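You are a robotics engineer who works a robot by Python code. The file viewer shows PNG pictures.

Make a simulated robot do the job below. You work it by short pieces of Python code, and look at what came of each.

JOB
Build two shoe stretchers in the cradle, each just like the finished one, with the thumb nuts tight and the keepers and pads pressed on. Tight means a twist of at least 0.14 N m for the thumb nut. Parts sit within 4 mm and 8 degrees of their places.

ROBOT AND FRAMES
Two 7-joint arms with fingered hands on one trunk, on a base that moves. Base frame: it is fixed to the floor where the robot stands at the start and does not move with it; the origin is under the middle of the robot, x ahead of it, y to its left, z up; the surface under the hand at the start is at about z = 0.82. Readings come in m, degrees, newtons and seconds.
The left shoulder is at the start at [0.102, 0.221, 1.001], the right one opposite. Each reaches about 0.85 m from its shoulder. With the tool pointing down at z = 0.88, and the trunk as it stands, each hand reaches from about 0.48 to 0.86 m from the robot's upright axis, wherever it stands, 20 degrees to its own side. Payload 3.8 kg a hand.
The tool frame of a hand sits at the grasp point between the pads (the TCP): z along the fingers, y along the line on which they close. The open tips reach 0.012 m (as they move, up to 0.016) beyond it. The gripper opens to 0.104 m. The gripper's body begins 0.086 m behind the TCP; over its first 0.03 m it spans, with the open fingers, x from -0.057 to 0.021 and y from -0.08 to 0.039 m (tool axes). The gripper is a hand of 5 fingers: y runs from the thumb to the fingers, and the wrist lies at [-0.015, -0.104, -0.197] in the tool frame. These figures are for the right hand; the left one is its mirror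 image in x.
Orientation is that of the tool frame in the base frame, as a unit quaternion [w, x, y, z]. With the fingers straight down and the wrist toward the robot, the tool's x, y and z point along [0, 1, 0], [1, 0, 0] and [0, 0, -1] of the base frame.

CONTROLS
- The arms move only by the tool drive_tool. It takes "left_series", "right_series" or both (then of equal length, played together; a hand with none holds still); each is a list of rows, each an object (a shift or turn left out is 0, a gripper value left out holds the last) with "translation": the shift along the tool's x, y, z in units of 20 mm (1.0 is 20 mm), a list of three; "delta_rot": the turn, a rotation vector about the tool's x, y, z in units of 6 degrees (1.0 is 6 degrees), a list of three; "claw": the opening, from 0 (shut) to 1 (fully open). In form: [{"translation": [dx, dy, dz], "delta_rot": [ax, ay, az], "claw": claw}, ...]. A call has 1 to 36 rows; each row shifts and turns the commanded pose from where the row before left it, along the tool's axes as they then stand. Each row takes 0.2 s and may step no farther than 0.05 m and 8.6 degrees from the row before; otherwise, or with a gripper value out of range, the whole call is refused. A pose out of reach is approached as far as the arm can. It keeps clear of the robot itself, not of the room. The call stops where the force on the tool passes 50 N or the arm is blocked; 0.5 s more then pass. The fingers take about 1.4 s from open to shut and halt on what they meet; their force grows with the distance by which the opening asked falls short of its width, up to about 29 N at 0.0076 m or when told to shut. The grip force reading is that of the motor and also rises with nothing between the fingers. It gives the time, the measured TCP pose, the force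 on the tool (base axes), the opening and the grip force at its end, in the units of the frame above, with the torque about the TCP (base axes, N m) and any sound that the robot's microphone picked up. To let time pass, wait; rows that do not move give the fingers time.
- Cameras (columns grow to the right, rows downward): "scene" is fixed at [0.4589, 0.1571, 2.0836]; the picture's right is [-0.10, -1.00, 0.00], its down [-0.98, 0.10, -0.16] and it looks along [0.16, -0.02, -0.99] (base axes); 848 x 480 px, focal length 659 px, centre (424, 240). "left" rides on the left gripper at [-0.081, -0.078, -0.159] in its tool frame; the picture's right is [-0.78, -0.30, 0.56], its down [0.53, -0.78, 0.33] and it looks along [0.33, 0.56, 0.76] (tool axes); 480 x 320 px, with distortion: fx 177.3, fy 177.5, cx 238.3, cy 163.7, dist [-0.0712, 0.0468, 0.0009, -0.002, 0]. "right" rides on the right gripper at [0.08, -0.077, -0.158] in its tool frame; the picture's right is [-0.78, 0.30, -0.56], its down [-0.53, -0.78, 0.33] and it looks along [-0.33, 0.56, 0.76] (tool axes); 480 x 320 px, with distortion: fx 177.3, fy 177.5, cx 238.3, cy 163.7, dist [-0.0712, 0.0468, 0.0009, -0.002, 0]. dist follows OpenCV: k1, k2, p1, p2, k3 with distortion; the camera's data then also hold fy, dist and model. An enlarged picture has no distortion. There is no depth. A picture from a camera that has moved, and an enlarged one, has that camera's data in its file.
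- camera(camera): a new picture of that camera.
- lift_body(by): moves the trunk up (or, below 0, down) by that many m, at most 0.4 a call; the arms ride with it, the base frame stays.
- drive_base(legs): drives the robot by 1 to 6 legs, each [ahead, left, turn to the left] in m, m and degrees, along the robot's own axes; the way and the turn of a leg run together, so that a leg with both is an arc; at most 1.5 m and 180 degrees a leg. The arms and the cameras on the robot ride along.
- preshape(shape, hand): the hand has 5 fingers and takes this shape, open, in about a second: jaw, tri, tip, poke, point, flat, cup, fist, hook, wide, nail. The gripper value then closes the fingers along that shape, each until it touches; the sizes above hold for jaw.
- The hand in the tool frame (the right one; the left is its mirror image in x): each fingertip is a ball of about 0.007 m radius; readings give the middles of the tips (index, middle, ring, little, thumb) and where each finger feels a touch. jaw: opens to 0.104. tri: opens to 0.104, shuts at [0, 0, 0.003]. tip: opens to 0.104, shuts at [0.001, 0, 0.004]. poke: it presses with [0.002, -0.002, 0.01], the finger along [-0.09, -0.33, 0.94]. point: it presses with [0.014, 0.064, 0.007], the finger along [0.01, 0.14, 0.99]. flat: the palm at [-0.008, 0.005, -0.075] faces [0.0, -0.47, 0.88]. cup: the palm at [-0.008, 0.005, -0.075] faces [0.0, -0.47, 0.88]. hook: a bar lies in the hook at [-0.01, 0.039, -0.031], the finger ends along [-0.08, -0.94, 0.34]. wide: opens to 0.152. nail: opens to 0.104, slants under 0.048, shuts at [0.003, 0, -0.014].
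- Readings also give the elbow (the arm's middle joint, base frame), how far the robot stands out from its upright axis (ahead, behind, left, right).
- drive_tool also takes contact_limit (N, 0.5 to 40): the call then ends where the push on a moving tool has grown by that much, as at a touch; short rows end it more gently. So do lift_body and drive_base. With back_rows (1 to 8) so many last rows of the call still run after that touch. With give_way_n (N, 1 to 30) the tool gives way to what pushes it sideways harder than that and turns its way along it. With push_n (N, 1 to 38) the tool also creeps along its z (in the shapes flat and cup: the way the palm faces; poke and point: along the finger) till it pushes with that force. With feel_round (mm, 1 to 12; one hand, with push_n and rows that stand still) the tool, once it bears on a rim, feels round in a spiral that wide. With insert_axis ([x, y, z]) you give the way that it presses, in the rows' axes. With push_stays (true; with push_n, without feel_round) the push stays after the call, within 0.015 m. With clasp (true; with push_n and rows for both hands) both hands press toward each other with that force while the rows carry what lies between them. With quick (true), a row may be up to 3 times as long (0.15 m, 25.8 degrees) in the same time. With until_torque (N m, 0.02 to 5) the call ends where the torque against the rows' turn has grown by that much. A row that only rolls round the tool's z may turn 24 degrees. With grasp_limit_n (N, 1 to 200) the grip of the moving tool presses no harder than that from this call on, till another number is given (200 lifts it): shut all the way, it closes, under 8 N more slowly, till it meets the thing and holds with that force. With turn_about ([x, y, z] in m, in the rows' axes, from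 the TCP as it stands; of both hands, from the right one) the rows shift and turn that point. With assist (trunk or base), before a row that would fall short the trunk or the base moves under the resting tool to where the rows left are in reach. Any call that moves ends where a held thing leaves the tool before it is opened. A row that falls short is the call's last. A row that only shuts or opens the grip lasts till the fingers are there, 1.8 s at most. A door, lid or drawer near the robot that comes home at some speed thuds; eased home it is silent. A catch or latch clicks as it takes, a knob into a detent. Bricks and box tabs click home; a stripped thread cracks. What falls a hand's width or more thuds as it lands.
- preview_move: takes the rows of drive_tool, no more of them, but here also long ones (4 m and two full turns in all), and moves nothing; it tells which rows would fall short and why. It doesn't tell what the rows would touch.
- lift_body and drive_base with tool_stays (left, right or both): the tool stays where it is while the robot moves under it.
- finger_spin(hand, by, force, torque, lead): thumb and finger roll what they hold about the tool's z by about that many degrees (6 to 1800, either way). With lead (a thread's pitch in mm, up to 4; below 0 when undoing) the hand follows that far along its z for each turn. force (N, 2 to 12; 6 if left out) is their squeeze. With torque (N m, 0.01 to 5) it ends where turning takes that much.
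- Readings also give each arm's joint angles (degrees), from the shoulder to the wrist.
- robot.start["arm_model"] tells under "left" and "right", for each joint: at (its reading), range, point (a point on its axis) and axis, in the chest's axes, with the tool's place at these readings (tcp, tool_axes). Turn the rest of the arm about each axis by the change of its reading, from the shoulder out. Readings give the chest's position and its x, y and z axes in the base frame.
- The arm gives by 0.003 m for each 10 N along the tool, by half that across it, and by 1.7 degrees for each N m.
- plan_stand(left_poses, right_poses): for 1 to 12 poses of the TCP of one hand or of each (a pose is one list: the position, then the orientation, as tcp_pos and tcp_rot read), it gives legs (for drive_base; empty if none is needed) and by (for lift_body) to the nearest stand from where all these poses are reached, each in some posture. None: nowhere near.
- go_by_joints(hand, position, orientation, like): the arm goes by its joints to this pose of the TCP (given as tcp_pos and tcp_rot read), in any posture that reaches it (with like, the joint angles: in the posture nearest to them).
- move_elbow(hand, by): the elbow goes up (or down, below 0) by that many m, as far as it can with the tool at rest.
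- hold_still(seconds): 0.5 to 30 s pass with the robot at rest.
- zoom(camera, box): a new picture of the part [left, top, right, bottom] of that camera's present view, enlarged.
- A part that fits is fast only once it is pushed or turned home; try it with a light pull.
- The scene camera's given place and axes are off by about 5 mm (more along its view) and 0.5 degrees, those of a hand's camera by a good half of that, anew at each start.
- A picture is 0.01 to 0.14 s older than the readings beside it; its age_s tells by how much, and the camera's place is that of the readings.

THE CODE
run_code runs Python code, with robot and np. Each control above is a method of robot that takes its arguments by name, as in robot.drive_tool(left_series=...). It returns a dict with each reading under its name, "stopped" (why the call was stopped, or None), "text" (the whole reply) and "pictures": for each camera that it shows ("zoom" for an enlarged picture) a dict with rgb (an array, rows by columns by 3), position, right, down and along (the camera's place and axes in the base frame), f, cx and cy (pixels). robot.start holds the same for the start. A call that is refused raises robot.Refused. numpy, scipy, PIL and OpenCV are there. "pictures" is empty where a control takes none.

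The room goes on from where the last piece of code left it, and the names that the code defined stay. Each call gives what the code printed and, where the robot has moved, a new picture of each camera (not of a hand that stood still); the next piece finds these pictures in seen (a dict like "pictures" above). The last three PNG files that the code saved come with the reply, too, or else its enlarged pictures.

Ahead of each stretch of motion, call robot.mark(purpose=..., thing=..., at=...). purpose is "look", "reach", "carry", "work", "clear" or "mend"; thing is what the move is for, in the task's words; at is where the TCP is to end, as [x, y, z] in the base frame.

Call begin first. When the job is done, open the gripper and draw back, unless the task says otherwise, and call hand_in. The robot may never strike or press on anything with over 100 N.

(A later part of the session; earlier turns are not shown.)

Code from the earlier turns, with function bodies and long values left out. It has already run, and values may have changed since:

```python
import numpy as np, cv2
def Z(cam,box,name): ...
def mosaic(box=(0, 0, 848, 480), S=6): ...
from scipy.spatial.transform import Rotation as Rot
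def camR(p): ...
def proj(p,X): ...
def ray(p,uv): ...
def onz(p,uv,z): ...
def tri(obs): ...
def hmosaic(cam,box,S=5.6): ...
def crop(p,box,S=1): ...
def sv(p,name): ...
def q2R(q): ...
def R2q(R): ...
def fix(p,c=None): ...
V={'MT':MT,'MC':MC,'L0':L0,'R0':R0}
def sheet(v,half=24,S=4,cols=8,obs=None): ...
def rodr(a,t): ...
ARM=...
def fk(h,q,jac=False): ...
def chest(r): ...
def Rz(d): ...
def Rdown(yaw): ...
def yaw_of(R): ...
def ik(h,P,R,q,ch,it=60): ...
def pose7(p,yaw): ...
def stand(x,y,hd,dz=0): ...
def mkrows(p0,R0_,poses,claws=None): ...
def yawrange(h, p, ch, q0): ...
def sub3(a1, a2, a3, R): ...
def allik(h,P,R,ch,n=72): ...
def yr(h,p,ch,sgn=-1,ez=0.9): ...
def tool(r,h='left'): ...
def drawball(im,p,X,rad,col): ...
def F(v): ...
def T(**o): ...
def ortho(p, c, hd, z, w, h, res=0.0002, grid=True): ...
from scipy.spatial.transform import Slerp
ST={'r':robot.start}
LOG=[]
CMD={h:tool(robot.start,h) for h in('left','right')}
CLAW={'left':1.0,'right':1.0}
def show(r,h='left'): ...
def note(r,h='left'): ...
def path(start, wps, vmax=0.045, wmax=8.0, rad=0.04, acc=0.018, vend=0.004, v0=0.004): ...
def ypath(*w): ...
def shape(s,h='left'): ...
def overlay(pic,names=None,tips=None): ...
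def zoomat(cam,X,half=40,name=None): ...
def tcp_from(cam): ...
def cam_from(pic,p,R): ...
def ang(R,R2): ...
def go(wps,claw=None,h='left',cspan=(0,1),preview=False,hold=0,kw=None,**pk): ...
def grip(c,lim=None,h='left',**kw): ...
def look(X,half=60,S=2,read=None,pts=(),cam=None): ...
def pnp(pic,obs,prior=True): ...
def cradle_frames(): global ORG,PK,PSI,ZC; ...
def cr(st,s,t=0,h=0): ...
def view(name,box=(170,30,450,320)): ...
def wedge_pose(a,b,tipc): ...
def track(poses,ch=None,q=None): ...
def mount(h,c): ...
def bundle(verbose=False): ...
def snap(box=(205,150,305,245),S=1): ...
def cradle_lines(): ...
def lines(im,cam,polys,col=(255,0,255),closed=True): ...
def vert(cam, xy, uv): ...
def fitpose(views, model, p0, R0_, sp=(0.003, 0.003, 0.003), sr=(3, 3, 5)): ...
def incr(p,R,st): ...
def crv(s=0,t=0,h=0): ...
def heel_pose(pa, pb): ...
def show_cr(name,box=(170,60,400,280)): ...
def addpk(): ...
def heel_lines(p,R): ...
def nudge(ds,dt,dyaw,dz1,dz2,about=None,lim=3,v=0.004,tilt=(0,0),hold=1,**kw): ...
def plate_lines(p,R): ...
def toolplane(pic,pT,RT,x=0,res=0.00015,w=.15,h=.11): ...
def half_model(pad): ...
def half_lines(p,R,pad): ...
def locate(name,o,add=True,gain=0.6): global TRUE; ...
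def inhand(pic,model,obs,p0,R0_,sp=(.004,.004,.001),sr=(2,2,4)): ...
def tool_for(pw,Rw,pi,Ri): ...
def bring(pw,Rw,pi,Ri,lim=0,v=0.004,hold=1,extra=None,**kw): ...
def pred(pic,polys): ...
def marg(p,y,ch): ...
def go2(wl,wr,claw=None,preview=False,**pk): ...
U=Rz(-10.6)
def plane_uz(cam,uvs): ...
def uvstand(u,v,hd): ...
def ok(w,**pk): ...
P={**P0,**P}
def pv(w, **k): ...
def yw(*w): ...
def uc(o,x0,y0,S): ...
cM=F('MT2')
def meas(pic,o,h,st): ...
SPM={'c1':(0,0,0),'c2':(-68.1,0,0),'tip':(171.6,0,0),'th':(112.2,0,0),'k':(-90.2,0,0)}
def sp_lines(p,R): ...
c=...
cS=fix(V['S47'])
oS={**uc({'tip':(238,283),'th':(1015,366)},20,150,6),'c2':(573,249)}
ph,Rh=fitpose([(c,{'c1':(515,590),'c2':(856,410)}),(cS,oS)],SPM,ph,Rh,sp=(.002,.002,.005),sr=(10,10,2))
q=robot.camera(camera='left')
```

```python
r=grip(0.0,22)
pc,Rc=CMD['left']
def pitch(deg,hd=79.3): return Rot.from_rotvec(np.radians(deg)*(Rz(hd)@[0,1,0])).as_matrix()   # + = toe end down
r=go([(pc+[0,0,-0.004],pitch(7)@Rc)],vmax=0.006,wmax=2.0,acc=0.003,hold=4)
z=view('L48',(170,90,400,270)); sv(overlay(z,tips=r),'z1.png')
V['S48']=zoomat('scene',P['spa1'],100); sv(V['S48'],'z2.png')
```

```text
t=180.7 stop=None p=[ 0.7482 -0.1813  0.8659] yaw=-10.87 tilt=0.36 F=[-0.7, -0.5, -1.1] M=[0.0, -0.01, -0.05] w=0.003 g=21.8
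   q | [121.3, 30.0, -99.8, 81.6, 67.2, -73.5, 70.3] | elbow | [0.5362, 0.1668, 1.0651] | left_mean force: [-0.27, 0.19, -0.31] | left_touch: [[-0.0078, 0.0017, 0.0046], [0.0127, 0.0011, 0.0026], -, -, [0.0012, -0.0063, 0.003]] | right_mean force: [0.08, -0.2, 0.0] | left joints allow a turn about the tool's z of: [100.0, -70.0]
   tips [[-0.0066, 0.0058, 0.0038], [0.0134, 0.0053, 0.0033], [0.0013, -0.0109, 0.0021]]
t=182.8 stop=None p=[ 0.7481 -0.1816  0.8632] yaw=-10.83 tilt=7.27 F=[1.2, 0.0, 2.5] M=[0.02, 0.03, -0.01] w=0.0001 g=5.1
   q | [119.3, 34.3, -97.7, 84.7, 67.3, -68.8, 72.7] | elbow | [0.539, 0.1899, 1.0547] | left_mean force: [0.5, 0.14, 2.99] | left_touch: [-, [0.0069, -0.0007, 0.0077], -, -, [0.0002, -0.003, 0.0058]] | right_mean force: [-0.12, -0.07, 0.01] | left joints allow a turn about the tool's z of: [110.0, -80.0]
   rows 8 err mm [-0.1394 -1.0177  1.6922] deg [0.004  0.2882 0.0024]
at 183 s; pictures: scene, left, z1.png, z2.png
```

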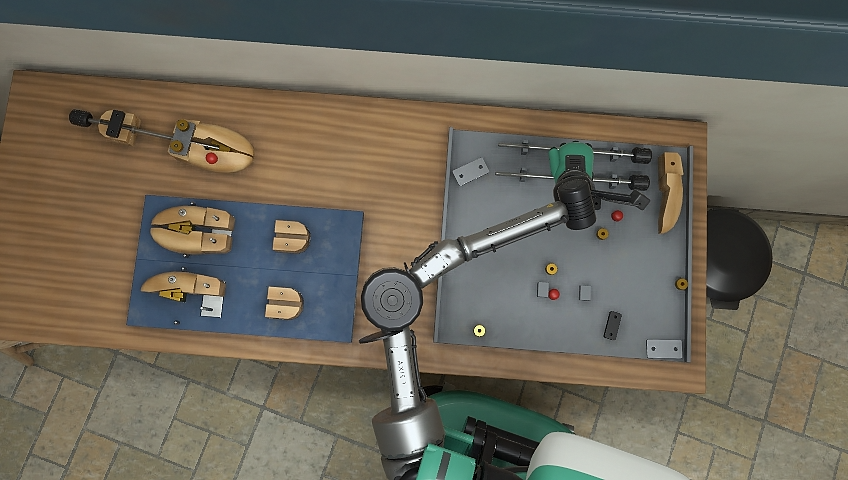

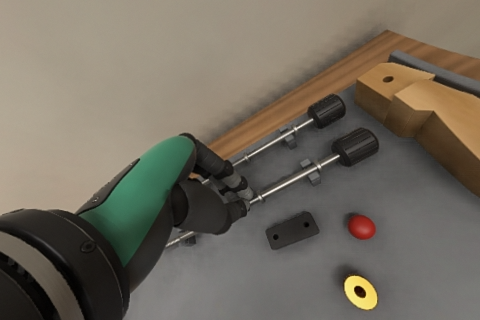

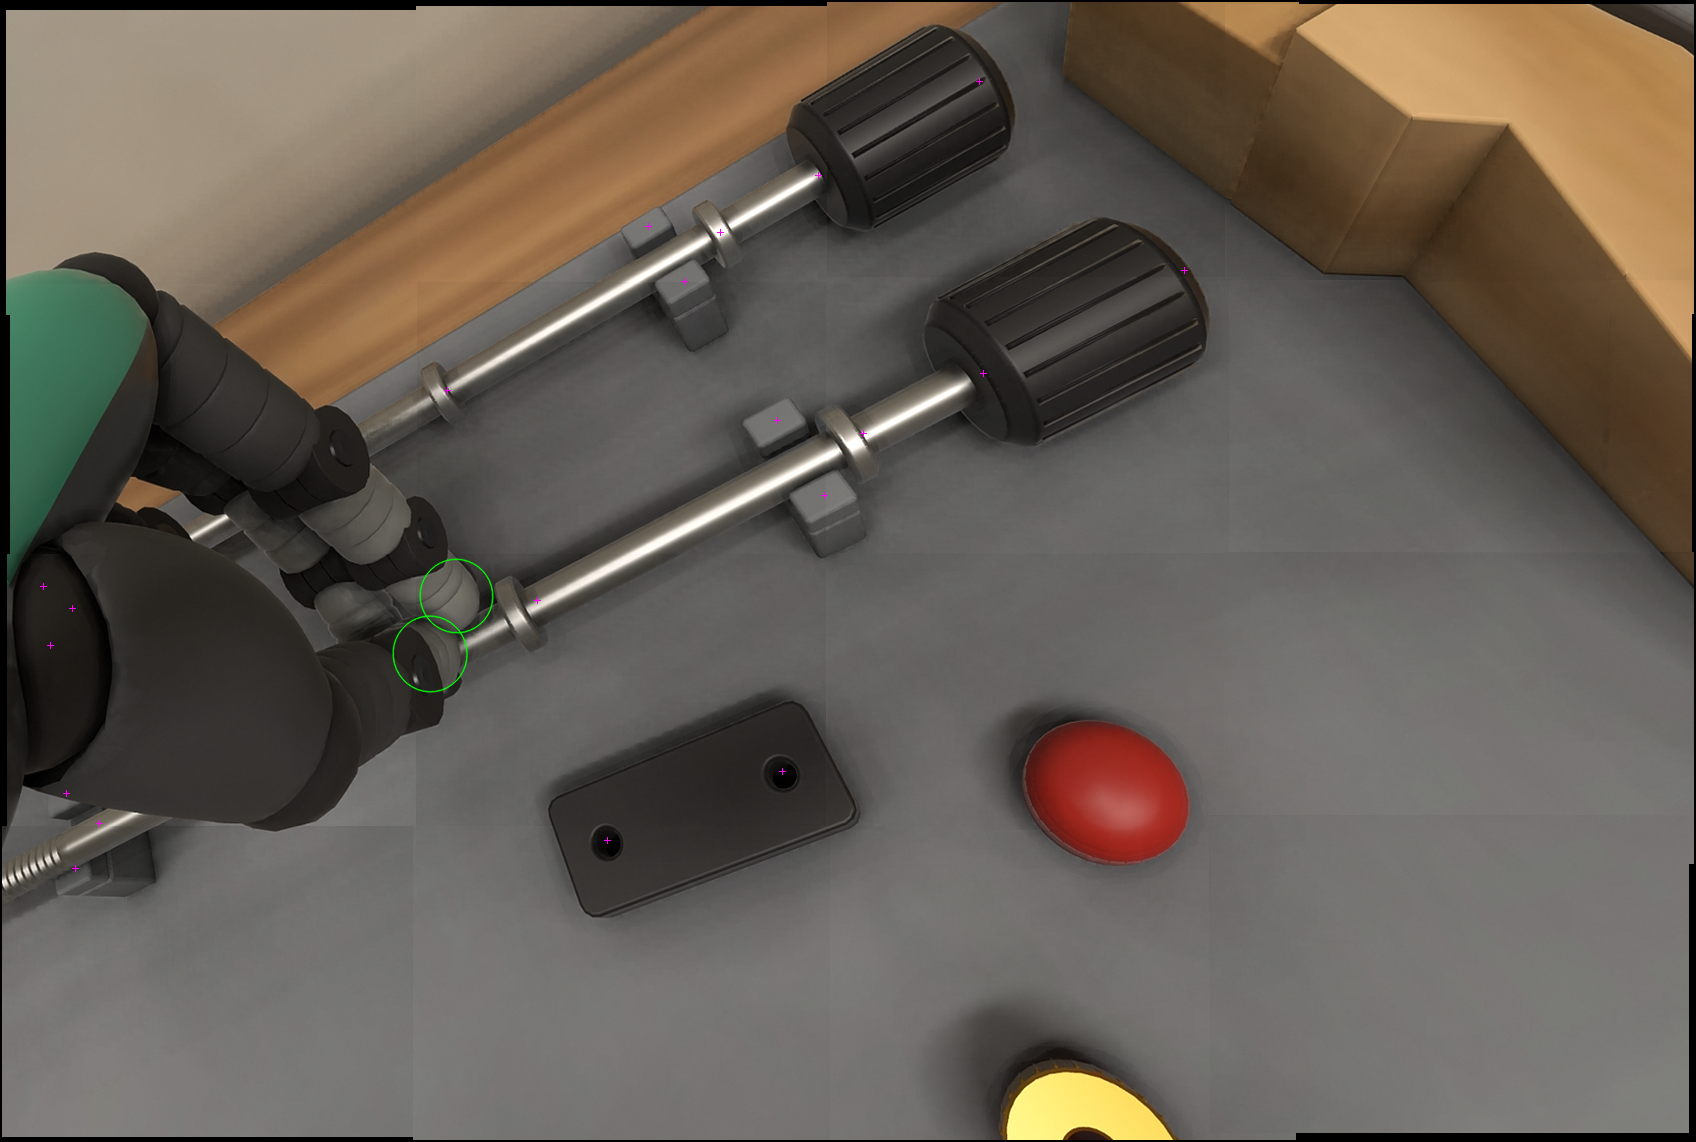

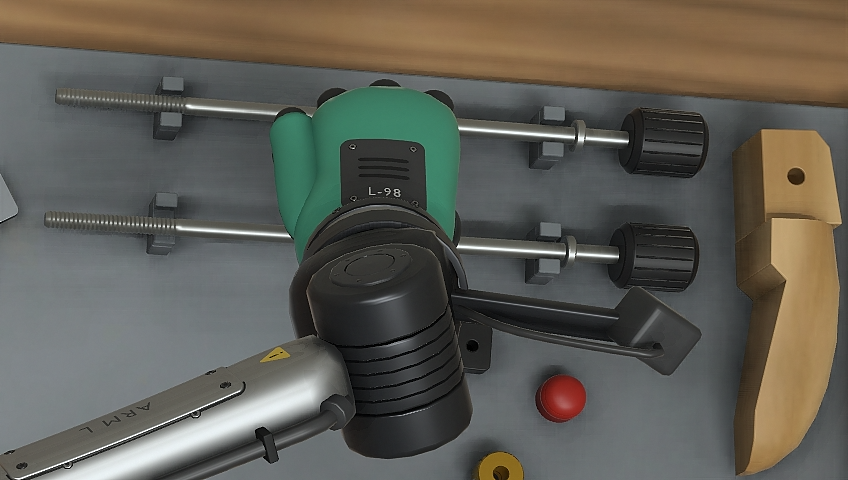

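```python
oC={'hole':(1486,290),'rit':(1438,225),'c1':(1516,226),'c2':(1533,247),'oft':(1551,358),'neck':(1452,350),'sht':(1451,414),'notch':(1472,438)}
oCL={'hole':(748,200),'rit':(644,222),'c1':(724,143),'c2':(763,132),'oft':(888,159),'neck':(753,253),'sht':(818,294),'notch':(873,287),'shb':(841,424),'bend':(1053,494)}
h0=onz(cM,np.array(oC['hole'],float),0.8663)
pC,RC=fitpose([(cM,oC),(V['L39b']['fit'],oCL)],half_model(False),h0,Rz(170),sp=(.003,.003,.0005),sr=(.2,.2,8))
hC=np.degrees(Rot.from_matrix(RC).as_euler('zyx'))[0]*1; RC=Rz(hC); print(pC,hC); P['Chole']=pC.copy()
sv(lines(V['L39b']['rgb'].copy(),V['L39b']['fit'],half_lines(pC,RC,False),(0,255,0))[50:700,550:1350],'z1.png')
gC=pC+RC@np.array([11.9,4.2,-4.0])/1000; yC=hC+96.5-360; print(gC,yC)
PO={'Cpick':(gC,yC),'Cpick+':(gC+[0,0,.08],yC),'Cpl':(cr('N',12,26,45),175.9),'Cpl+':(cr('N',12,26,110),175.9),
 'sa':((0.724,-0.305,0.86),-100.7),'sb':((0.777,-0.318,0.86),-100.7),'sF':(cr('F',-212,0,30),-100.7),'sN':(cr('N',-212,0,30),-100.7),
 'k1':((0.698,-0.203,0.83),-12.6),'k2':((0.4587,-0.2154,0.83),-113),'k2b':((0.4587,-0.2154,0.83),67),'kF':(cr('F',-134,0,35),-100.7),'kFb':(cr('F',-134,0,35),79.3),'kN':(cr('N',-134,0,35),-100.7),'kNb':(cr('N',-134,0,35),79.3),
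 's1':((0.785,0.0136,0.82),19.4),'s2':((0.405,-0.306,0.82),-7.5),'stF':(cr('F',0,0,40),79.3),'stFb':(cr('F',0,0,40),-100.7),'stN':(cr('N',0,0,40),79.3),'stNb':(cr('N',0,0,40),-100.7),
 'n1':(P['n1'],0),'n4':(P['n4'],-10),'nF':(cr('F',0,-21,50),0),'nF2':(cr('F',0,-21,50),80),'nN':(cr('N',0,21,50),0),'nN2':(cr('N',0,21,50),80),'pF':(cr('F',65,-27,50),0),'pF2':(cr('F',65,-27,50),60)}
cands={'now':(0.0674,0.0037,-25),'a':uvstand(0.033,0.025,-45.6),'b':uvstand(0.06,-0.06,-30.6),'c':uvstand(0.065,-0.12,-25),'d':uvstand(0.043,-0.03,-38)}
print({k:np.round(v,3).tolist() for k,v in cands.items()})
for k,(p_,y_) in PO.items(): print(f'{k:7s}',[int(marg(np.array(p_),y_,stand(*v))) for v in cands.values()])
```

```text
fit res [1.4, 0.5, 0.5, -0.5, -1.2, -0.5, 1.8, 3.1, 0.7, -0.0, 0.8, 0.2, 0.4, 0.5, 1.6, 0.1, -0.5, -0.5, -0.3, -0.1, -2.0, 1.1, 1.6, 0.9, 0.4, 1.1, -1.6, -0.6, -0.9, 0.7, -0.2, -1.1, -0.4, -0.1, 0.3, 0.4]
  shift [-0.1378 -0.5523 -0.2753] turn [-0.2189 -0.0842  2.2797] sd [0.15 0.16 0.23] [0.19 0.15 0.1 ]
[ 0.7501 -0.3685  0.866 ] 172.2795304935743
[ 0.7378 -0.371   0.862 ] -91.22046950642573
{'now': [0.067, 0.004, -25.0], 'a': [0.037, 0.019, -45.6], 'b': [0.048, -0.07, -30.6], 'c': [0.042, -0.13, -25.0], 'd': [0.037, -0.037, -38.0]}
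Cpick   [-1, 28, 32, 35, 33]
Cpick+  [-1, -1, -1, 21, 14]
Cpl     [16, 14, -1, -1, 7]
Cpl+    [9, 7, -1, -1, -1]
sa      [-1, 45, 41, 39, 42]
sb      [-1, -1, -1, -1, -1]
sF      [22, 20, 15, 6, 17]
sN      [24, 5, 16, 13, 13]
k1      [41, 37, 37, 37, 38]
k2      [29, 17, 16, 15, 16]
k2b     [6, 3, 5, 5, 5]
kF      [15, 10, -1, -1, 1]
kFb     [25, 38, 32, 36, 37]
kN      [19, 9, 11, 4, 12]
kNb     [14, 18, 25, 35, 24]
s1      [31, 39, 33, 37, 37]
s2      [16, 23, 21, 13, 22]
stF     [36, 53, 53, 44, 50]
stFb    [-1, -1, -1, -1, -1]
stN     [35, 43, 53, 51, 51]
stNb    [4, -1, -1, -1, -1]
n1      [-1, -1, -1, -1, -1]
n4      [19, 30, 30, 32, 29]
nF      [39, 30, 42, -1, 36]
nF2     [37, 51, 51, 33, 50]
nN      [27, 23, 23, 30, 23]
nN2     [32, 41, 50, 51, 49]
pF      [46, 25, -1, -1, -1]
pF2     [47, 50, 34, -1, 40]
at 183 s; pictures: z1.png
```

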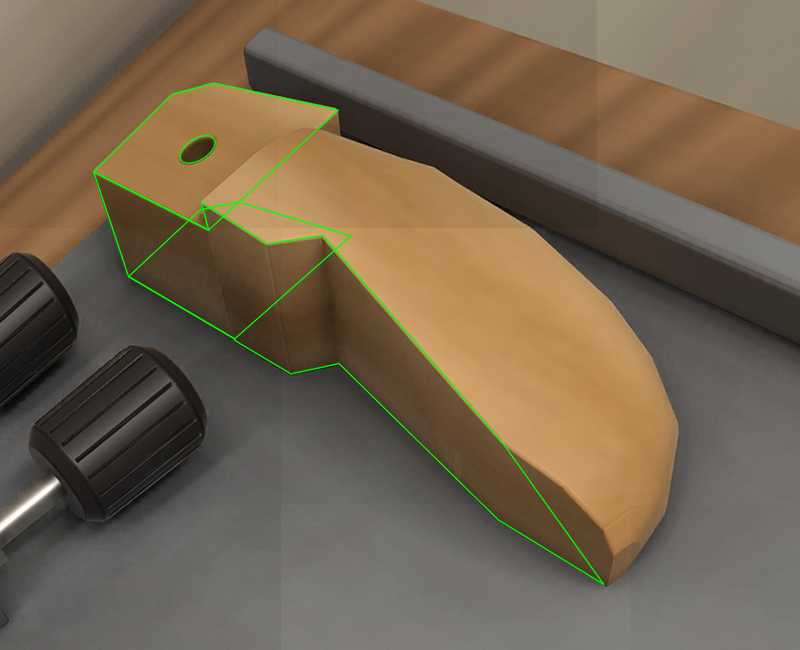

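```python
print(np.degrees(ARM['left']['lim']).round(0).tolist())
chA=stand(*cands['a'])
def best(p,R,ch,ez=0.92):
    Q,E,m=allik('left',np.array(p,float),R,ch,72); k=(E[:,2]>ez)&(Q[:,5]<0)
    if not k.any(): return None
    i=np.argmax(np.where(k,m,-1)); return np.degrees(Q[i]).round(0).tolist(),E[i].round(3).tolist(),round(float(m[i]),1)
for p_,y_ in [(gC,yC),(gC+[0,0,.03],yC),(gC+[-.02,0.01,.06],yC),((0.68,-0.3,0.95),-70),((0.66,-0.15,0.96),-20),((0.66,0.0,0.96),20),((0.64,0.15,0.96),60),((0.6,0.3,0.96),110),((0.58,0.45,0.96),150),(cr('N',12,26,110),176),(cr('N',12,26,45),176)]:
    print(np.round(p_,3),y_,best(p_,Rdown(y_),chA))
def lean(deg,hd=79.3): return Rot.from_rotvec(np.radians(deg)*(Rz(hd)@[1,0,0])).as_matrix()
print('lean dir',lean(-20)@[0,0,1])
for a in (0,-10,-20,-30): print(a,best((0.777,-0.318,0.86),lean(a)@Rdown(-100.7),chA),best((0.777,-0.318,0.89),lean(a)@Rdown(-100.7),chA))
for y_ in (-120,-90,-60,45,60,90,120): print('n1',y_,best(P['n1'],Rdown(y_),chA))
print('now',ST['r']['chest position'],stand(0.0674,0.0037,-25)[0])
```

```text
[[-66.0, 170.0], [-23.0, 147.0], [-147.0, 147.0], [2.0, 144.0], [-164.0, 164.0], [-115.0, 115.0], [-172.0, 172.0]]
[ 0.738 -0.371  0.862] -91.22046950642573 ([103.0, 21.0, -47.0, 31.0, 76.0, -77.0, -43.0], [0.523, -0.043, 0.993], 28.6)
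[ 0.738 -0.371  0.892] -91.22046950642573 ([108.0, 19.0, -48.0, 26.0, 76.0, -79.0, -43.0], [0.519, -0.05, 1.015], 24.2)
[ 0.718 -0.361  0.922] -91.22046950642573 ([115.0, 30.0, -76.0, 42.0, 101.0, -75.0, -34.0], [0.538, -0.007, 1.036], 39.6)
[ 0.68 -0.3   0.95] -70 ([122.0, 51.0, -84.0, 80.0, 91.0, -70.0, 7.0], [0.556, 0.101, 1.049], 44.9)
[ 0.66 -0.15  0.96] -20 ([-16.0, 112.0, 55.0, 113.0, 80.0, -83.0, 65.0], [0.517, 0.22, 1.098], 31.2)
[0.66 0.   0.96] 20 ([35.0, 119.0, 0.0, 122.0, 86.0, -92.0, 93.0], [0.442, 0.287, 1.144], 21.5)
[0.64 0.15 0.96] 60 ([89.0, -10.0, 44.0, 123.0, -94.0, -99.0, -2.0], [0.443, -0.121, 0.921], 13.3)
[0.6  0.3  0.96] 110 ([108.0, 5.0, 62.0, 111.0, -121.0, -86.0, 33.0], [0.504, -0.072, 1.007], 27.6)
[0.58 0.45 0.96] 150 ([128.0, 35.0, 69.0, 80.0, -140.0, -91.0, 72.0], [0.548, 0.085, 1.084], 23.9)
[0.569 0.542 0.95 ] 176 ([161.0, 60.0, 62.0, 41.0, -156.0, -107.0, 106.0], [0.502, 0.241, 1.105], 7.6)
[0.569 0.542 0.885] 176 ([145.0, 62.0, 73.0, 49.0, -147.0, -101.0, 105.0], [0.521, 0.228, 1.074], 14.4)
lean dir [-0.3361  0.0635  0.9397]
0 None None
-10 ([102.0, 33.0, -55.0, 41.0, 86.0, -75.0, -55.0], [0.546, 0.011, 0.984], 39.5) ([106.0, 32.0, -56.0, 39.0, 86.0, -77.0, -55.0], [0.545, 0.005, 1.002], 36.9)
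-20 ([112.0, 44.0, -85.0, 59.0, 101.0, -57.0, -50.0], [0.558, 0.064, 1.014], 57.1) ([115.0, 43.0, -86.0, 57.0, 102.0, -60.0, -50.0], [0.556, 0.06, 1.028], 54.7)
-30 ([106.0, 49.0, -79.0, 71.0, 85.0, -51.0, -43.0], [0.56, 0.09, 0.996], 63.5) ([110.0, 49.0, -80.0, 70.0, 87.0, -54.0, -44.0], [0.56, 0.087, 1.01], 59.7)
n1 -120 ([-47.0, 55.0, 82.0, 138.0, 122.0, -88.0, -56.0], [0.358, 0.372, 0.938], 5.9)
n1 -90 None
n1 -60 None
n1 45 None
n1 60 None
n1 90 ([10.0, 114.0, 15.0, 142.0, 115.0, -111.0, -170.0], [0.488, 0.25, 1.121], 2.0)
n1 120 ([15.0, 119.0, 5.0, 134.0, 128.0, -104.0, -153.0], [0.477, 0.25, 1.14], 10.3)
now [0.1227, -0.0181, 1.0225] [ 0.1263 -0.0235  1.0129]
at 183 s; pictures: none, as the robot has not moved
```

```python
def sols(p,R,ch,step=3):
    Q,E,m=allik('left',np.array(p,float),R,ch,72); k=(E[:,2]>0.9)&(Q[:,2]<0.3)
    for q,e,mm in list(zip(np.degrees(Q[k]),E[k],m[k]))[::step]: print('  ',q.round(0).tolist(),e.round(3).tolist(),round(mm,1))
for nm in ('now','a'):
    for h in (110,45):
        print(nm,h); sols(cr('N',12,26,h),Rdown(176)@np.eye(3),stand(*cands[nm]),2)
```

```text
now 110
   [16.0, 129.0, -41.0, 58.0, 127.0, -114.0, 148.0] [0.382, 0.365, 1.168] 0.7
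   [11.0, 133.0, -46.0, 58.0, 135.0, -111.0, 145.0] [0.392, 0.349, 1.178] 4.2
   [5.0, 136.0, -50.0, 58.0, 143.0, -108.0, 141.0] [0.404, 0.332, 1.185] 7.3
   [-0.0, 139.0, -55.0, 58.0, 150.0, -105.0, 137.0] [0.417, 0.316, 1.189] 7.8
   [-6.0, 142.0, -60.0, 58.0, 158.0, -103.0, 133.0] [0.431, 0.299, 1.189] 5.0
   [-59.0, 146.0, -109.0, 58.0, -131.0, -112.0, 94.0] [0.532, 0.236, 1.058] 0.7
   [16.0, 129.0, -41.0, 58.0, -53.0, 114.0, -32.0] [0.382, 0.365, 1.168] 0.7
   [11.0, 133.0, -46.0, 58.0, -45.0, 111.0, -35.0] [0.392, 0.349, 1.178] 4.2
   [5.0, 136.0, -50.0, 58.0, -37.0, 108.0, -39.0] [0.404, 0.332, 1.185] 7.3
   [-0.0, 139.0, -55.0, 58.0, -30.0, 105.0, -43.0] [0.417, 0.316, 1.189] 7.8
   [-6.0, 142.0, -60.0, 58.0, -22.0, 103.0, -47.0] [0.431, 0.299, 1.189] 5.0
   [-11.0, 144.0, -65.0, 58.0, -14.0, 102.0, -52.0] [0.446, 0.283, 1.185] 2.7
   [-17.0, 146.0, -71.0, 58.0, -6.0, 101.0, -56.0] [0.461, 0.269, 1.178] 0.8
   [-62.0, 145.0, -112.0, 58.0, 53.0, 114.0, -88.0] [0.533, 0.239, 1.047] 0.7
now 45
   [30.0, 118.0, -40.0, 64.0, 113.0, -115.0, 157.0] [0.366, 0.404, 1.121] 0.3
   [23.0, 122.0, -42.0, 64.0, 121.0, -110.0, 155.0] [0.375, 0.39, 1.139] 4.8
   [16.0, 126.0, -45.0, 64.0, 129.0, -106.0, 152.0] [0.386, 0.374, 1.153] 8.9
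   [9.0, 130.0, -48.0, 64.0, 136.0, -102.0, 149.0] [0.398, 0.357, 1.165] 12.6
   [3.0, 133.0, -51.0, 64.0, 144.0, -99.0, 145.0] [0.412, 0.338, 1.172] 13.6
   [-3.0, 137.0, -55.0, 64.0, 152.0, -97.0, 140.0] [0.428, 0.32, 1.175] 10.2
   [-10.0, 140.0, -59.0, 64.0, 161.0, -95.0, 136.0] [0.444, 0.302, 1.174] 3.4
   [26.0, 120.0, -41.0, 64.0, -63.0, 112.0, -24.0] [0.37, 0.397, 1.13] 2.6
   [19.0, 124.0, -43.0, 64.0, -55.0, 108.0, -26.0] [0.38, 0.382, 1.146] 6.9
   [12.0, 128.0, -46.0, 64.0, -47.0, 104.0, -30.0] [0.392, 0.365, 1.159] 10.8
   [6.0, 132.0, -49.0, 64.0, -40.0, 101.0, -33.0] [0.405, 0.348, 1.169] 14.3
   [-0.0, 135.0, -53.0, 64.0, -32.0, 98.0, -38.0] [0.42, 0.329, 1.174] 11.8
   [-7.0, 138.0, -57.0, 64.0, -24.0, 95.0, -42.0] [0.436, 0.311, 1.175] 8.6
   [-13.0, 141.0, -61.0, 64.0, -15.0, 94.0, -47.0] [0.452, 0.293, 1.172] 5.8
   [-19.0, 144.0, -66.0, 64.0, -7.0, 93.0, -52.0] [0.467, 0.276, 1.165] 3.2
   [-26.0, 146.0, -70.0, 64.0, 2.0, 93.0, -57.0] [0.483, 0.261, 1.155] 1.2
a 110
   [39.0, 125.0, -81.0, 41.0, 128.0, -114.0, 134.0] [0.418, 0.31, 1.138] 0.9
   [32.0, 126.0, -86.0, 41.0, 136.0, -112.0, 131.0] [0.426, 0.3, 1.144] 3.4
   [26.0, 126.0, -90.0, 41.0, 145.0, -110.0, 129.0] [0.436, 0.29, 1.146] 5.5
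   [20.0, 126.0, -94.0, 41.0, 153.0, -108.0, 126.0] [0.446, 0.281, 1.147] 7.2
   [13.0, 125.0, -98.0, 41.0, 162.0, -107.0, 123.0] [0.456, 0.271, 1.145] 2.4
   [-19.0, 120.0, -118.0, 41.0, -156.0, -107.0, 106.0] [0.502, 0.241, 1.105] 7.6
   [-26.0, 118.0, -121.0, 41.0, -147.0, -109.0, 103.0] [0.508, 0.24, 1.092] 6.1
   [-32.0, 116.0, -124.0, 41.0, -139.0, -111.0, 100.0] [0.513, 0.24, 1.079] 4.1
   [-40.0, 114.0, -127.0, 41.0, -130.0, -113.0, 97.0] [0.515, 0.242, 1.065] 1.7
   [39.0, 125.0, -81.0, 41.0, -52.0, 114.0, -46.0] [0.418, 0.31, 1.138] 0.9
   [32.0, 126.0, -86.0, 41.0, -44.0, 112.0, -49.0] [0.426, 0.3, 1.144] 3.4
   [26.0, 126.0, -90.0, 41.0, -35.0, 110.0, -51.0] [0.436, 0.29, 1.146] 5.5
   [20.0, 126.0, -94.0, 41.0, -27.0, 108.0, -54.0] [0.446, 0.281, 1.147] 7.2
   [13.0, 125.0, -98.0, 41.0, -18.0, 107.0, -57.0] [0.456, 0.271, 1.145] 8.5
   [7.0, 125.0, -102.0, 41.0, -10.0, 106.0, -61.0] [0.467, 0.263, 1.141] 9.3
   [1.0, 124.0, -106.0, 41.0, -1.0, 105.0, -64.0] [0.477, 0.255, 1.135] 9.6
   [-6.0, 123.0, -110.0, 41.0, 7.0, 106.0, -68.0] [0.486, 0.249, 1.127] 9.4
   [-12.0, 121.0, -114.0, 41.0, 16.0, 106.0, -71.0] [0.495, 0.244, 1.117] 8.8
   [-19.0, 120.0, -118.0, 41.0, 24.0, 107.0, -74.0] [0.502, 0.241, 1.105] 7.6
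   [-26.0, 118.0, -121.0, 41.0, 33.0, 109.0, -77.0] [0.508, 0.24, 1.092] 6.1
   [-32.0, 116.0, -124.0, 41.0, 41.0, 111.0, -80.0] [0.513, 0.24, 1.079] 4.1
   [-40.0, 114.0, -127.0, 41.0, 50.0, 113.0, -83.0] [0.515, 0.242, 1.065] 1.7
a 45
   [61.0, 123.0, -81.0, 49.0, 109.0, -114.0, 144.0] [0.394, 0.344, 1.102] 0.8
   [53.0, 123.0, -83.0, 49.0, 117.0, -111.0, 143.0] [0.402, 0.335, 1.114] 4.3
   [45.0, 124.0, -85.0, 49.0, 126.0, -107.0, 141.0] [0.411, 0.324, 1.124] 7.7
   [37.0, 124.0, -88.0, 49.0, 134.0, -104.0, 138.0] [0.422, 0.312, 1.132] 10.6
   [30.0, 124.0, -90.0, 49.0, 143.0, -102.0, 135.0] [0.433, 0.3, 1.137] 13.2
   [22.0, 124.0, -93.0, 49.0, 152.0, -100.0, 132.0] [0.446, 0.287, 1.138] 12.4
   [14.0, 124.0, -95.0, 49.0, 160.0, -98.0, 128.0] [0.459, 0.275, 1.137] 3.7
   [-27.0, 119.0, -106.0, 49.0, -156.0, -99.0, 109.0] [0.514, 0.231, 1.089] 7.9
   [-35.0, 118.0, -107.0, 49.0, -147.0, -101.0, 105.0] [0.521, 0.228, 1.074] 14.4
   [-44.0, 117.0, -108.0, 49.0, -139.0, -103.0, 102.0] [0.526, 0.226, 1.057] 12.0
   [-54.0, 116.0, -109.0, 49.0, -130.0, -106.0, 99.0] [0.529, 0.226, 1.039] 9.3
   [-63.0, 114.0, -109.0, 49.0, -122.0, -109.0, 97.0] [0.53, 0.229, 1.022] 2.5
   [57.0, 123.0, -82.0, 49.0, -67.0, 112.0, -36.0] [0.398, 0.34, 1.108] 2.6
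   [49.0, 123.0, -84.0, 49.0, -58.0, 109.0, -38.0] [0.406, 0.329, 1.12] 6.0
   [41.0, 124.0, -86.0, 49.0, -50.0, 106.0, -41.0] [0.416, 0.318, 1.129] 9.2
   [34.0, 124.0, -89.0, 49.0, -41.0, 103.0, -44.0] [0.427, 0.306, 1.135] 12.0
   [26.0, 124.0, -92.0, 49.0, -33.0, 101.0, -47.0] [0.44, 0.293, 1.138] 14.3
   [18.0, 124.0, -94.0, 49.0, -24.0, 99.0, -50.0] [0.452, 0.281, 1.138] 16.2
   [10.0, 123.0, -96.0, 49.0, -15.0, 97.0, -54.0] [0.465, 0.269, 1.135] 17.5
   [2.0, 123.0, -99.0, 49.0, -7.0, 97.0, -58.0] [0.478, 0.259, 1.129] 18.3
   [-6.0, 122.0, -101.0, 49.0, 2.0, 97.0, -62.0] [0.489, 0.249, 1.121] 18.4
   [-14.0, 121.0, -103.0, 49.0, 11.0, 97.0, -66.0] [0.5, 0.24, 1.11] 18.0
   [-22.0, 120.0, -105.0, 49.0, 20.0, 98.0, -69.0] [0.51, 0.234, 1.097] 16.9
   [-31.0, 119.0, -107.0, 49.0, 28.0, 100.0, -73.0] [0.518, 0.229, 1.082] 15.4
   [-40.0, 118.0, -108.0, 49.0, 37.0, 102.0, -76.0] [0.524, 0.226, 1.065] 13.3
   [-49.0, 116.0, -109.0, 49.0, 45.0, 104.0, -79.0] [0.528, 0.226, 1.048] 10.7
   [-59.0, 115.0, -109.0, 49.0, 54.0, 107.0, -82.0] [0.53, 0.228, 1.031] 7.5
at 183 s; pictures: none, as the robot has not moved
```

```python
print('max reach',ARM['left']['tab'][0][-1],'shoulder now',stand(*cands['now'])[0]+stand(*cands['now'])[1]@ARM['left']['S'])
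def mg(p,R,ch):
    Q,E,m=allik('left',np.array(p,float),R,ch,36); k=(E[:,2]>0.93)&(Q[:,5]<0)&(Q[:,4]>0)&(Q[:,2]<0)
    return int(m[k].max()) if k.any() else -1
gC=pC+RC@np.array([9,1.0,-4.0])/1000; yC=hC-90; print(gC,yC)
for hd,u in ((-25,0.066),(-30.6,0.053),(-38,0.042),(-45.6,0.033),(-55,0.033)):
    print(hd,[(v,mg(gC,Rdown(yC),stand(*uvstand(u,v,hd))),mg(gC+[-.005,0.005,.05],Rdown(yC),stand(*uvstand(u,v,hd)))) for v in (-0.06,-0.09,-0.12,-0.15,-0.18,-0.21,-0.24)])
print()
PO2={'Cpl':(cr('N',9,22,45),Rdown(-10.7)),'Cpl+':(cr('N',9,22,110),Rdown(-10.7)),
 'sa':((0.724,-0.305,0.86),Rdown(-100.7)),'sa20':((0.724,-0.305,0.89),lean(-20)@Rdown(-100.7)),'sb20':((0.777,-0.318,0.89),lean(-20)@Rdown(-100.7)),'sb30':((0.777,-0.318,0.89),lean(-30)@Rdown(-100.7))}
for k,(p_,y_) in PO.items():
    if k[0] not in 'C' and k not in('sa','sb'): PO2[k]=(p_,Rdown(y_))
for y_ in (-120,-90,-60,60,90,120): PO2[f'n1 {y_}']=(P['n1'],Rdown(y_))
c2={'now':cands['now'],'e':uvstand(0.053,0.03,-30.6),'f':uvstand(0.066,0.0,-25),'g':uvstand(0.066,-0.03,-25),'h':uvstand(0.078,-0.03,-20.6),'i':uvstand(0.042,0.02,-38)}
print(list(c2)); print('now uv',U.T@[0.0674,0.0037,0])
for k,(p_,R_) in PO2.items(): print(f'{k:8s}',[mg(p_,R_,stand(*v)) for v in c2.values()])
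```

```text
max reach 0.6228117342846559 shoulder now [0.2538 0.161  1.0002]
[ 0.7411 -0.3683  0.862 ] 82.2795304935743
-25 [(-0.06, -1, -1), (-0.09, -1, -1), (-0.12, -1, -1), (-0.15, -1, -1), (-0.18, -1, -1), (-0.21, -1, -1), (-0.24, -1, -1)]
-30.6 [(-0.06, -1, -1), (-0.09, -1, -1), (-0.12, -1, -1), (-0.15, -1, -1), (-0.18, -1, -1), (-0.21, -1, -1), (-0.24, -1, -1)]
-38 [(-0.06, -1, -1), (-0.09, -1, -1), (-0.12, -1, -1), (-0.15, -1, -1), (-0.18, -1, -1), (-0.21, 5, 3), (-0.24, 7, 3)]
-45.6 [(-0.06, -1, -1), (-0.09, -1, -1), (-0.12, -1, -1), (-0.15, -1, -1), (-0.18, 5, 1), (-0.21, 7, 3), (-0.24, 7, 5)]
-55 [(-0.06, -1, -1), (-0.09, 2, -1), (-0.12, 3, 0), (-0.15, 5, 1), (-0.18, 4, 2), (-0.21, 4, 0), (-0.24, 5, 0)]

['now', 'e', 'f', 'g', 'h', 'i']
now uv [0.0656 0.016  0.    ]
Cpl      [14, 9, 15, 20, 23, 5]
Cpl+     [19, 15, 20, 23, 26, 13]
sa       [-1, 18, 21, 34, 26, 41]
sa20     [40, 47, 43, 49, 42, 55]
sb20     [24, 30, 30, 38, 30, 46]
sb30     [36, 43, 39, 45, 38, 57]
sF       [22, 21, 20, 20, 18, 20]
sN       [24, 20, 22, 19, 22, 13]
k1       [41, 40, 40, 39, 39, 39]
k2       [29, 28, 27, 23, 25, 22]
k2b      [6, 8, 8, 9, 7, 6]
kF       [15, 14, 13, 5, 7, 12]
kFb      [25, 25, 26, 27, 26, 23]
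kN       [19, 17, 17, 14, 16, 14]
kNb      [14, 12, 15, 16, 18, 7]
s1       [31, 29, 31, 33, 33, 28]
s2       [16, 20, 19, 22, 18, 24]
stF      [31, 29, 32, 33, 33, 26]
stFb     [-1, -1, -1, -1, -1, -1]
stN      [20, 15, 20, 22, 25, 10]
stNb     [4, 3, -1, -1, -1, -1]
n1       [-1, -1, -1, -1, -1, -1]
n4       [19, 24, 22, 26, 21, 32]
nF       [39, 34, 40, 43, 46, 29]
nF2      [32, 31, 33, 34, 33, 29]
nN       [12, 5, 13, 17, 20, 0]
nN2      [17, 12, 17, 19, 22, 7]
pF       [46, 42, 44, 22, 31, 38]
pF2      [39, 38, 40, 44, 41, 35]
n1 -120  [9, 8, 9, 10, 10, 6]
n1 -90   [-1, -1, -1, 0, 0, -1]
n1 -60   [-1, -1, -1, -1, -1, -1]
n1 60    [2, 1, 0, -1, -1, -1]
n1 90    [4, 4, 3, -1, -1, 0]
n1 120   [13, 12, 12, 10, 12, 1]
at 183 s; pictures: none, as the robot has not moved
```

```python
yC=hC+96.5-360
def leanY(R,deg): return R@Rot.from_rotvec([0,np.radians(deg),0]).as_matrix()
chN=(np.array(ST['r']['chest position']),np.array(ST['r']['chest axes']).T)
for a in (15,20,25):
    RC1=leanY(Rdown(yC),a); print(a,'tool z',RC1[:,2].round(2))
    gC=pC+RC@np.array([11.9,4.2,-11.0])/1000-RC1[:,2]*0.0035
    print(gC,mg(gC,RC1,chN),mg(gC+[0,0,.035],RC1,chN),mg(gC+[-.02,0,.06],RC1,chN))
RC1=leanY(Rdown(yC),22); gC=pC+RC@np.array([11.9,4.2,-11.0])/1000-RC1[:,2]*0.0035
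piC=RC1.T@(pC-gC); RiC=RC1.T@RC
for hd in (150,140,130,120):
    for xy in ((0.68,-0.06),(0.70,-0.02)):
        ph_=np.array([*xy,0.866]); t1,R1=tool_for(ph_,Rz(hd),piC,RiC); g2=ph_+Rz(hd)@[.009,.001,-.004]
        print(hd,xy,mg(t1,R1,chN),[mg(g2+[0,0,.04],Rdown(y_),chN) for y_ in (hd-220,hd-180,hd-135)],mg(g2,Rdown(hd-90),chN))
p0,R0=CMD['left']
w=[(p0+[0,0,0.05],R0),(np.array([0.72,-0.28,0.93]),Slerp([0,1],Rot.from_matrix([R0,RC1]))(0.6).as_matrix()),(gC-RC1[:,2]*0.05,RC1),(gC,RC1)]
ok(w)
```

```text
15 tool z [ 0.26 -0.01 -0.97]
[ 0.7369 -0.371   0.8584] -1 -1 14
20 tool z [ 0.34 -0.01 -0.94]
[ 0.7366 -0.371   0.8583] 19 17 21
25 tool z [ 0.42 -0.01 -0.91]
[ 0.7363 -0.371   0.8582] 23 22 25
150 (0.68, -0.06) 37 [39, 28, 22] 15
150 (0.7, -0.02) 39 [41, 29, 23] 16
140 (0.68, -0.06) 42 [43, 30, 28] 19
140 (0.7, -0.02) 45 [45, 31, 29] 16
130 (0.68, -0.06) 41 [45, 32, 29] 18
130 (0.7, -0.02) 39 [42, 34, 29] 19
120 (0.68, -0.06) 37 [40, 36, 28] 24
120 (0.7, -0.02) 32 [37, 38, 28] 23
15 rows: every row is in reach
at 183 s; pictures: scene
```

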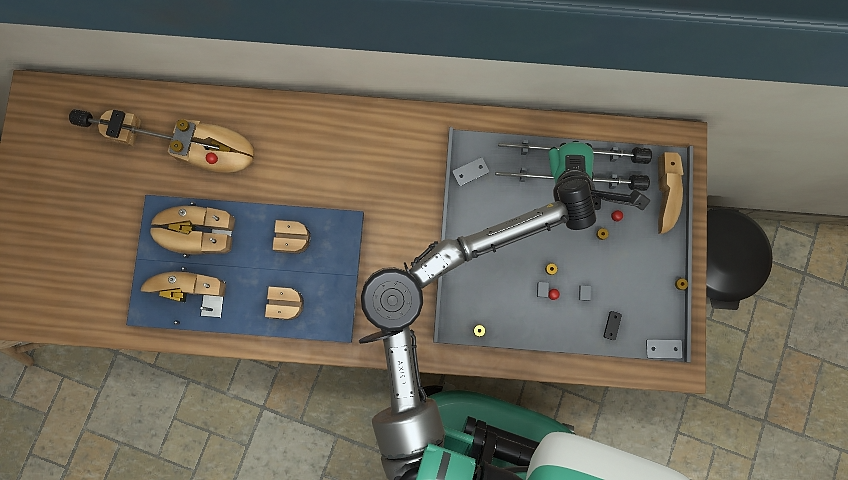

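```python
w=[(p0+[0,0,0.05],R0),(np.array([0.725,-0.28,0.925]),Slerp([0,1],Rot.from_matrix([R0,RC1]))(0.6).as_matrix()),(gC+[-0.008,0,0.04],RC1)]
if ok(w,acc=0.012):
    robot.mark(purpose='reach',thing='toe half',at=[float(v) for v in gC])
    r=go(w,claw=0.46,cspan=(0.25,0.8),hold=2,acc=0.012)
    z=view('L49',(170,90,380,290)); sv(lines(overlay(z,tips=r),fix(z),half_lines(pC,RC,False),(0,255,0)),'z1.png')
```

```text
15 rows: every row is in reach
t=183.8 stop=stopped in row 3 (left hand): the held thing left the tool; the commanded pose is now the measured one p=[ 0.7479 -0.181   0.8741] yaw=-10.83 tilt=7.20 F=[-0.1, -0.1, -0.3] M=[0.04, 0.0, -0.01] w=0.0001 g=10.6
   q | [119.7, 34.3, -96.1, 84.6, 67.7, -70.4, 71.8] | elbow | [0.5389, 0.188, 1.0579] | left joints allow a turn about the tool's z of: [110.0, -80.0] | stopped in row 3 (left hand): the held thing left the tool; the commanded pose is now the measured one
   rows 17 err mm [ 19.436  190.0181 -24.1698] deg [-19.6886  24.8358  78.5935]
at 184 s; pictures: scene, left, z1.png
```

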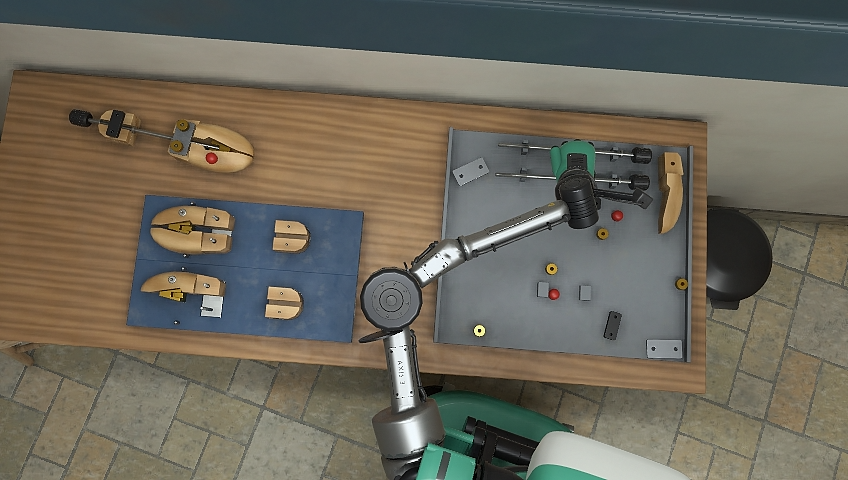

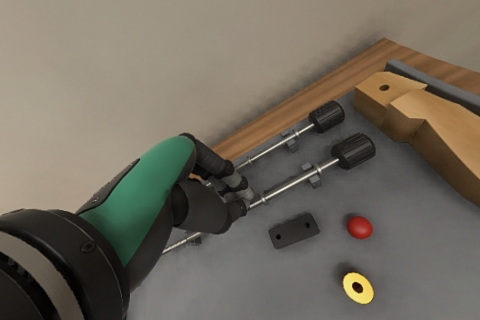

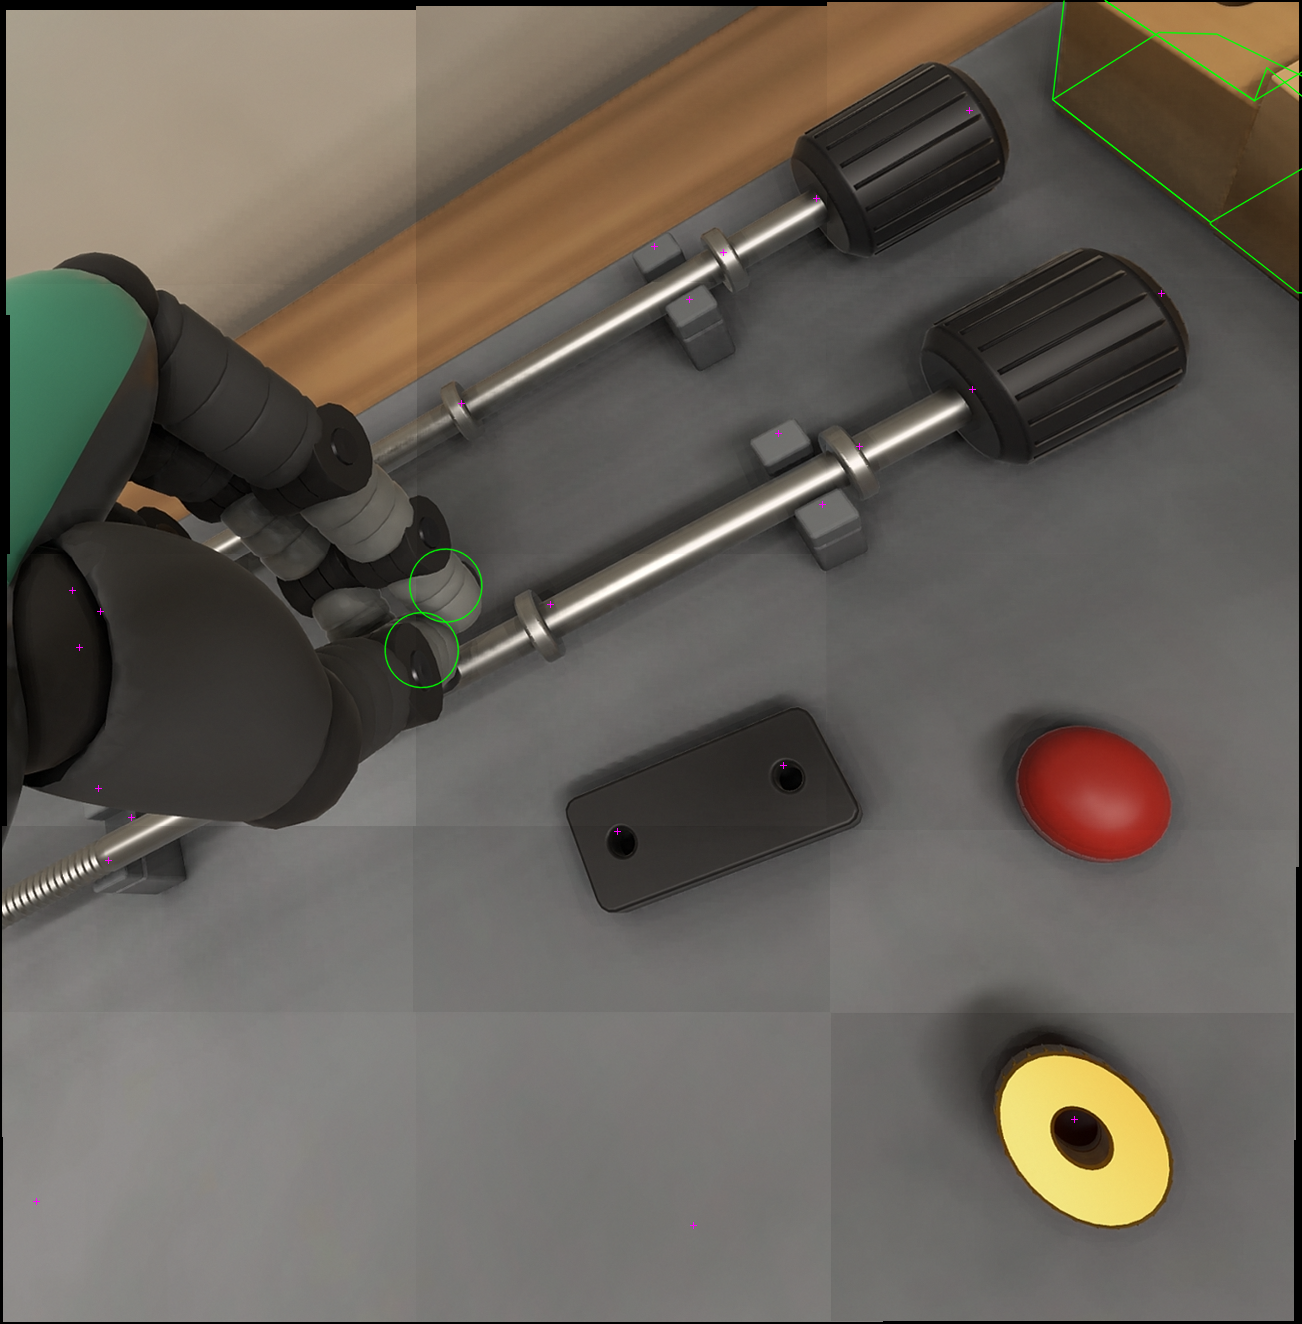

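```python
CLAW['left']=0.05
p0,R0=CMD['left']
w=[(p0+[0,0,0.035],R0),(np.array([0.725,-0.28,0.925]),Slerp([0,1],Rot.from_matrix([R0,RC1]))(0.6).as_matrix()),(gC+[-0.008,0,0.04],RC1)]
if ok(w,acc=0.012):
    r=go(w,claw=0.46,cspan=(0.05,0.7),hold=2,acc=0.012)
    z=view('L49',(170,90,380,290)); sv(lines(overlay(z,tips=r),fix(z),half_lines(pC,RC,False),(0,255,0)),'z1.png')
```

```text
15 rows: every row is in reach
t=187.3 stop=None p=[ 0.7282 -0.3704  0.8999] yaw=-91.06 tilt=22.15 F=[0.2, -0.1, 0.3] M=[0.01, 0.02, 0.0] w=0.0458 g=0.0
   q | [113.6, -1.0, -83.8, 37.4, 89.3, -55.7, -35.2] | elbow | [0.4983, 0.0134, 1.0432] | left_mean force: [0.21, -0.39, -0.27] | right_mean force: [0.13, 0.04, 0.07] | left joints allow a turn about the tool's z of: [0.0, -100.0]
   rows 17 err mm [-0.264   0.6181  1.6302] deg [-0.0298 -0.1474  0.164 ]
at 187 s; pictures: scene, left, z1.png
```

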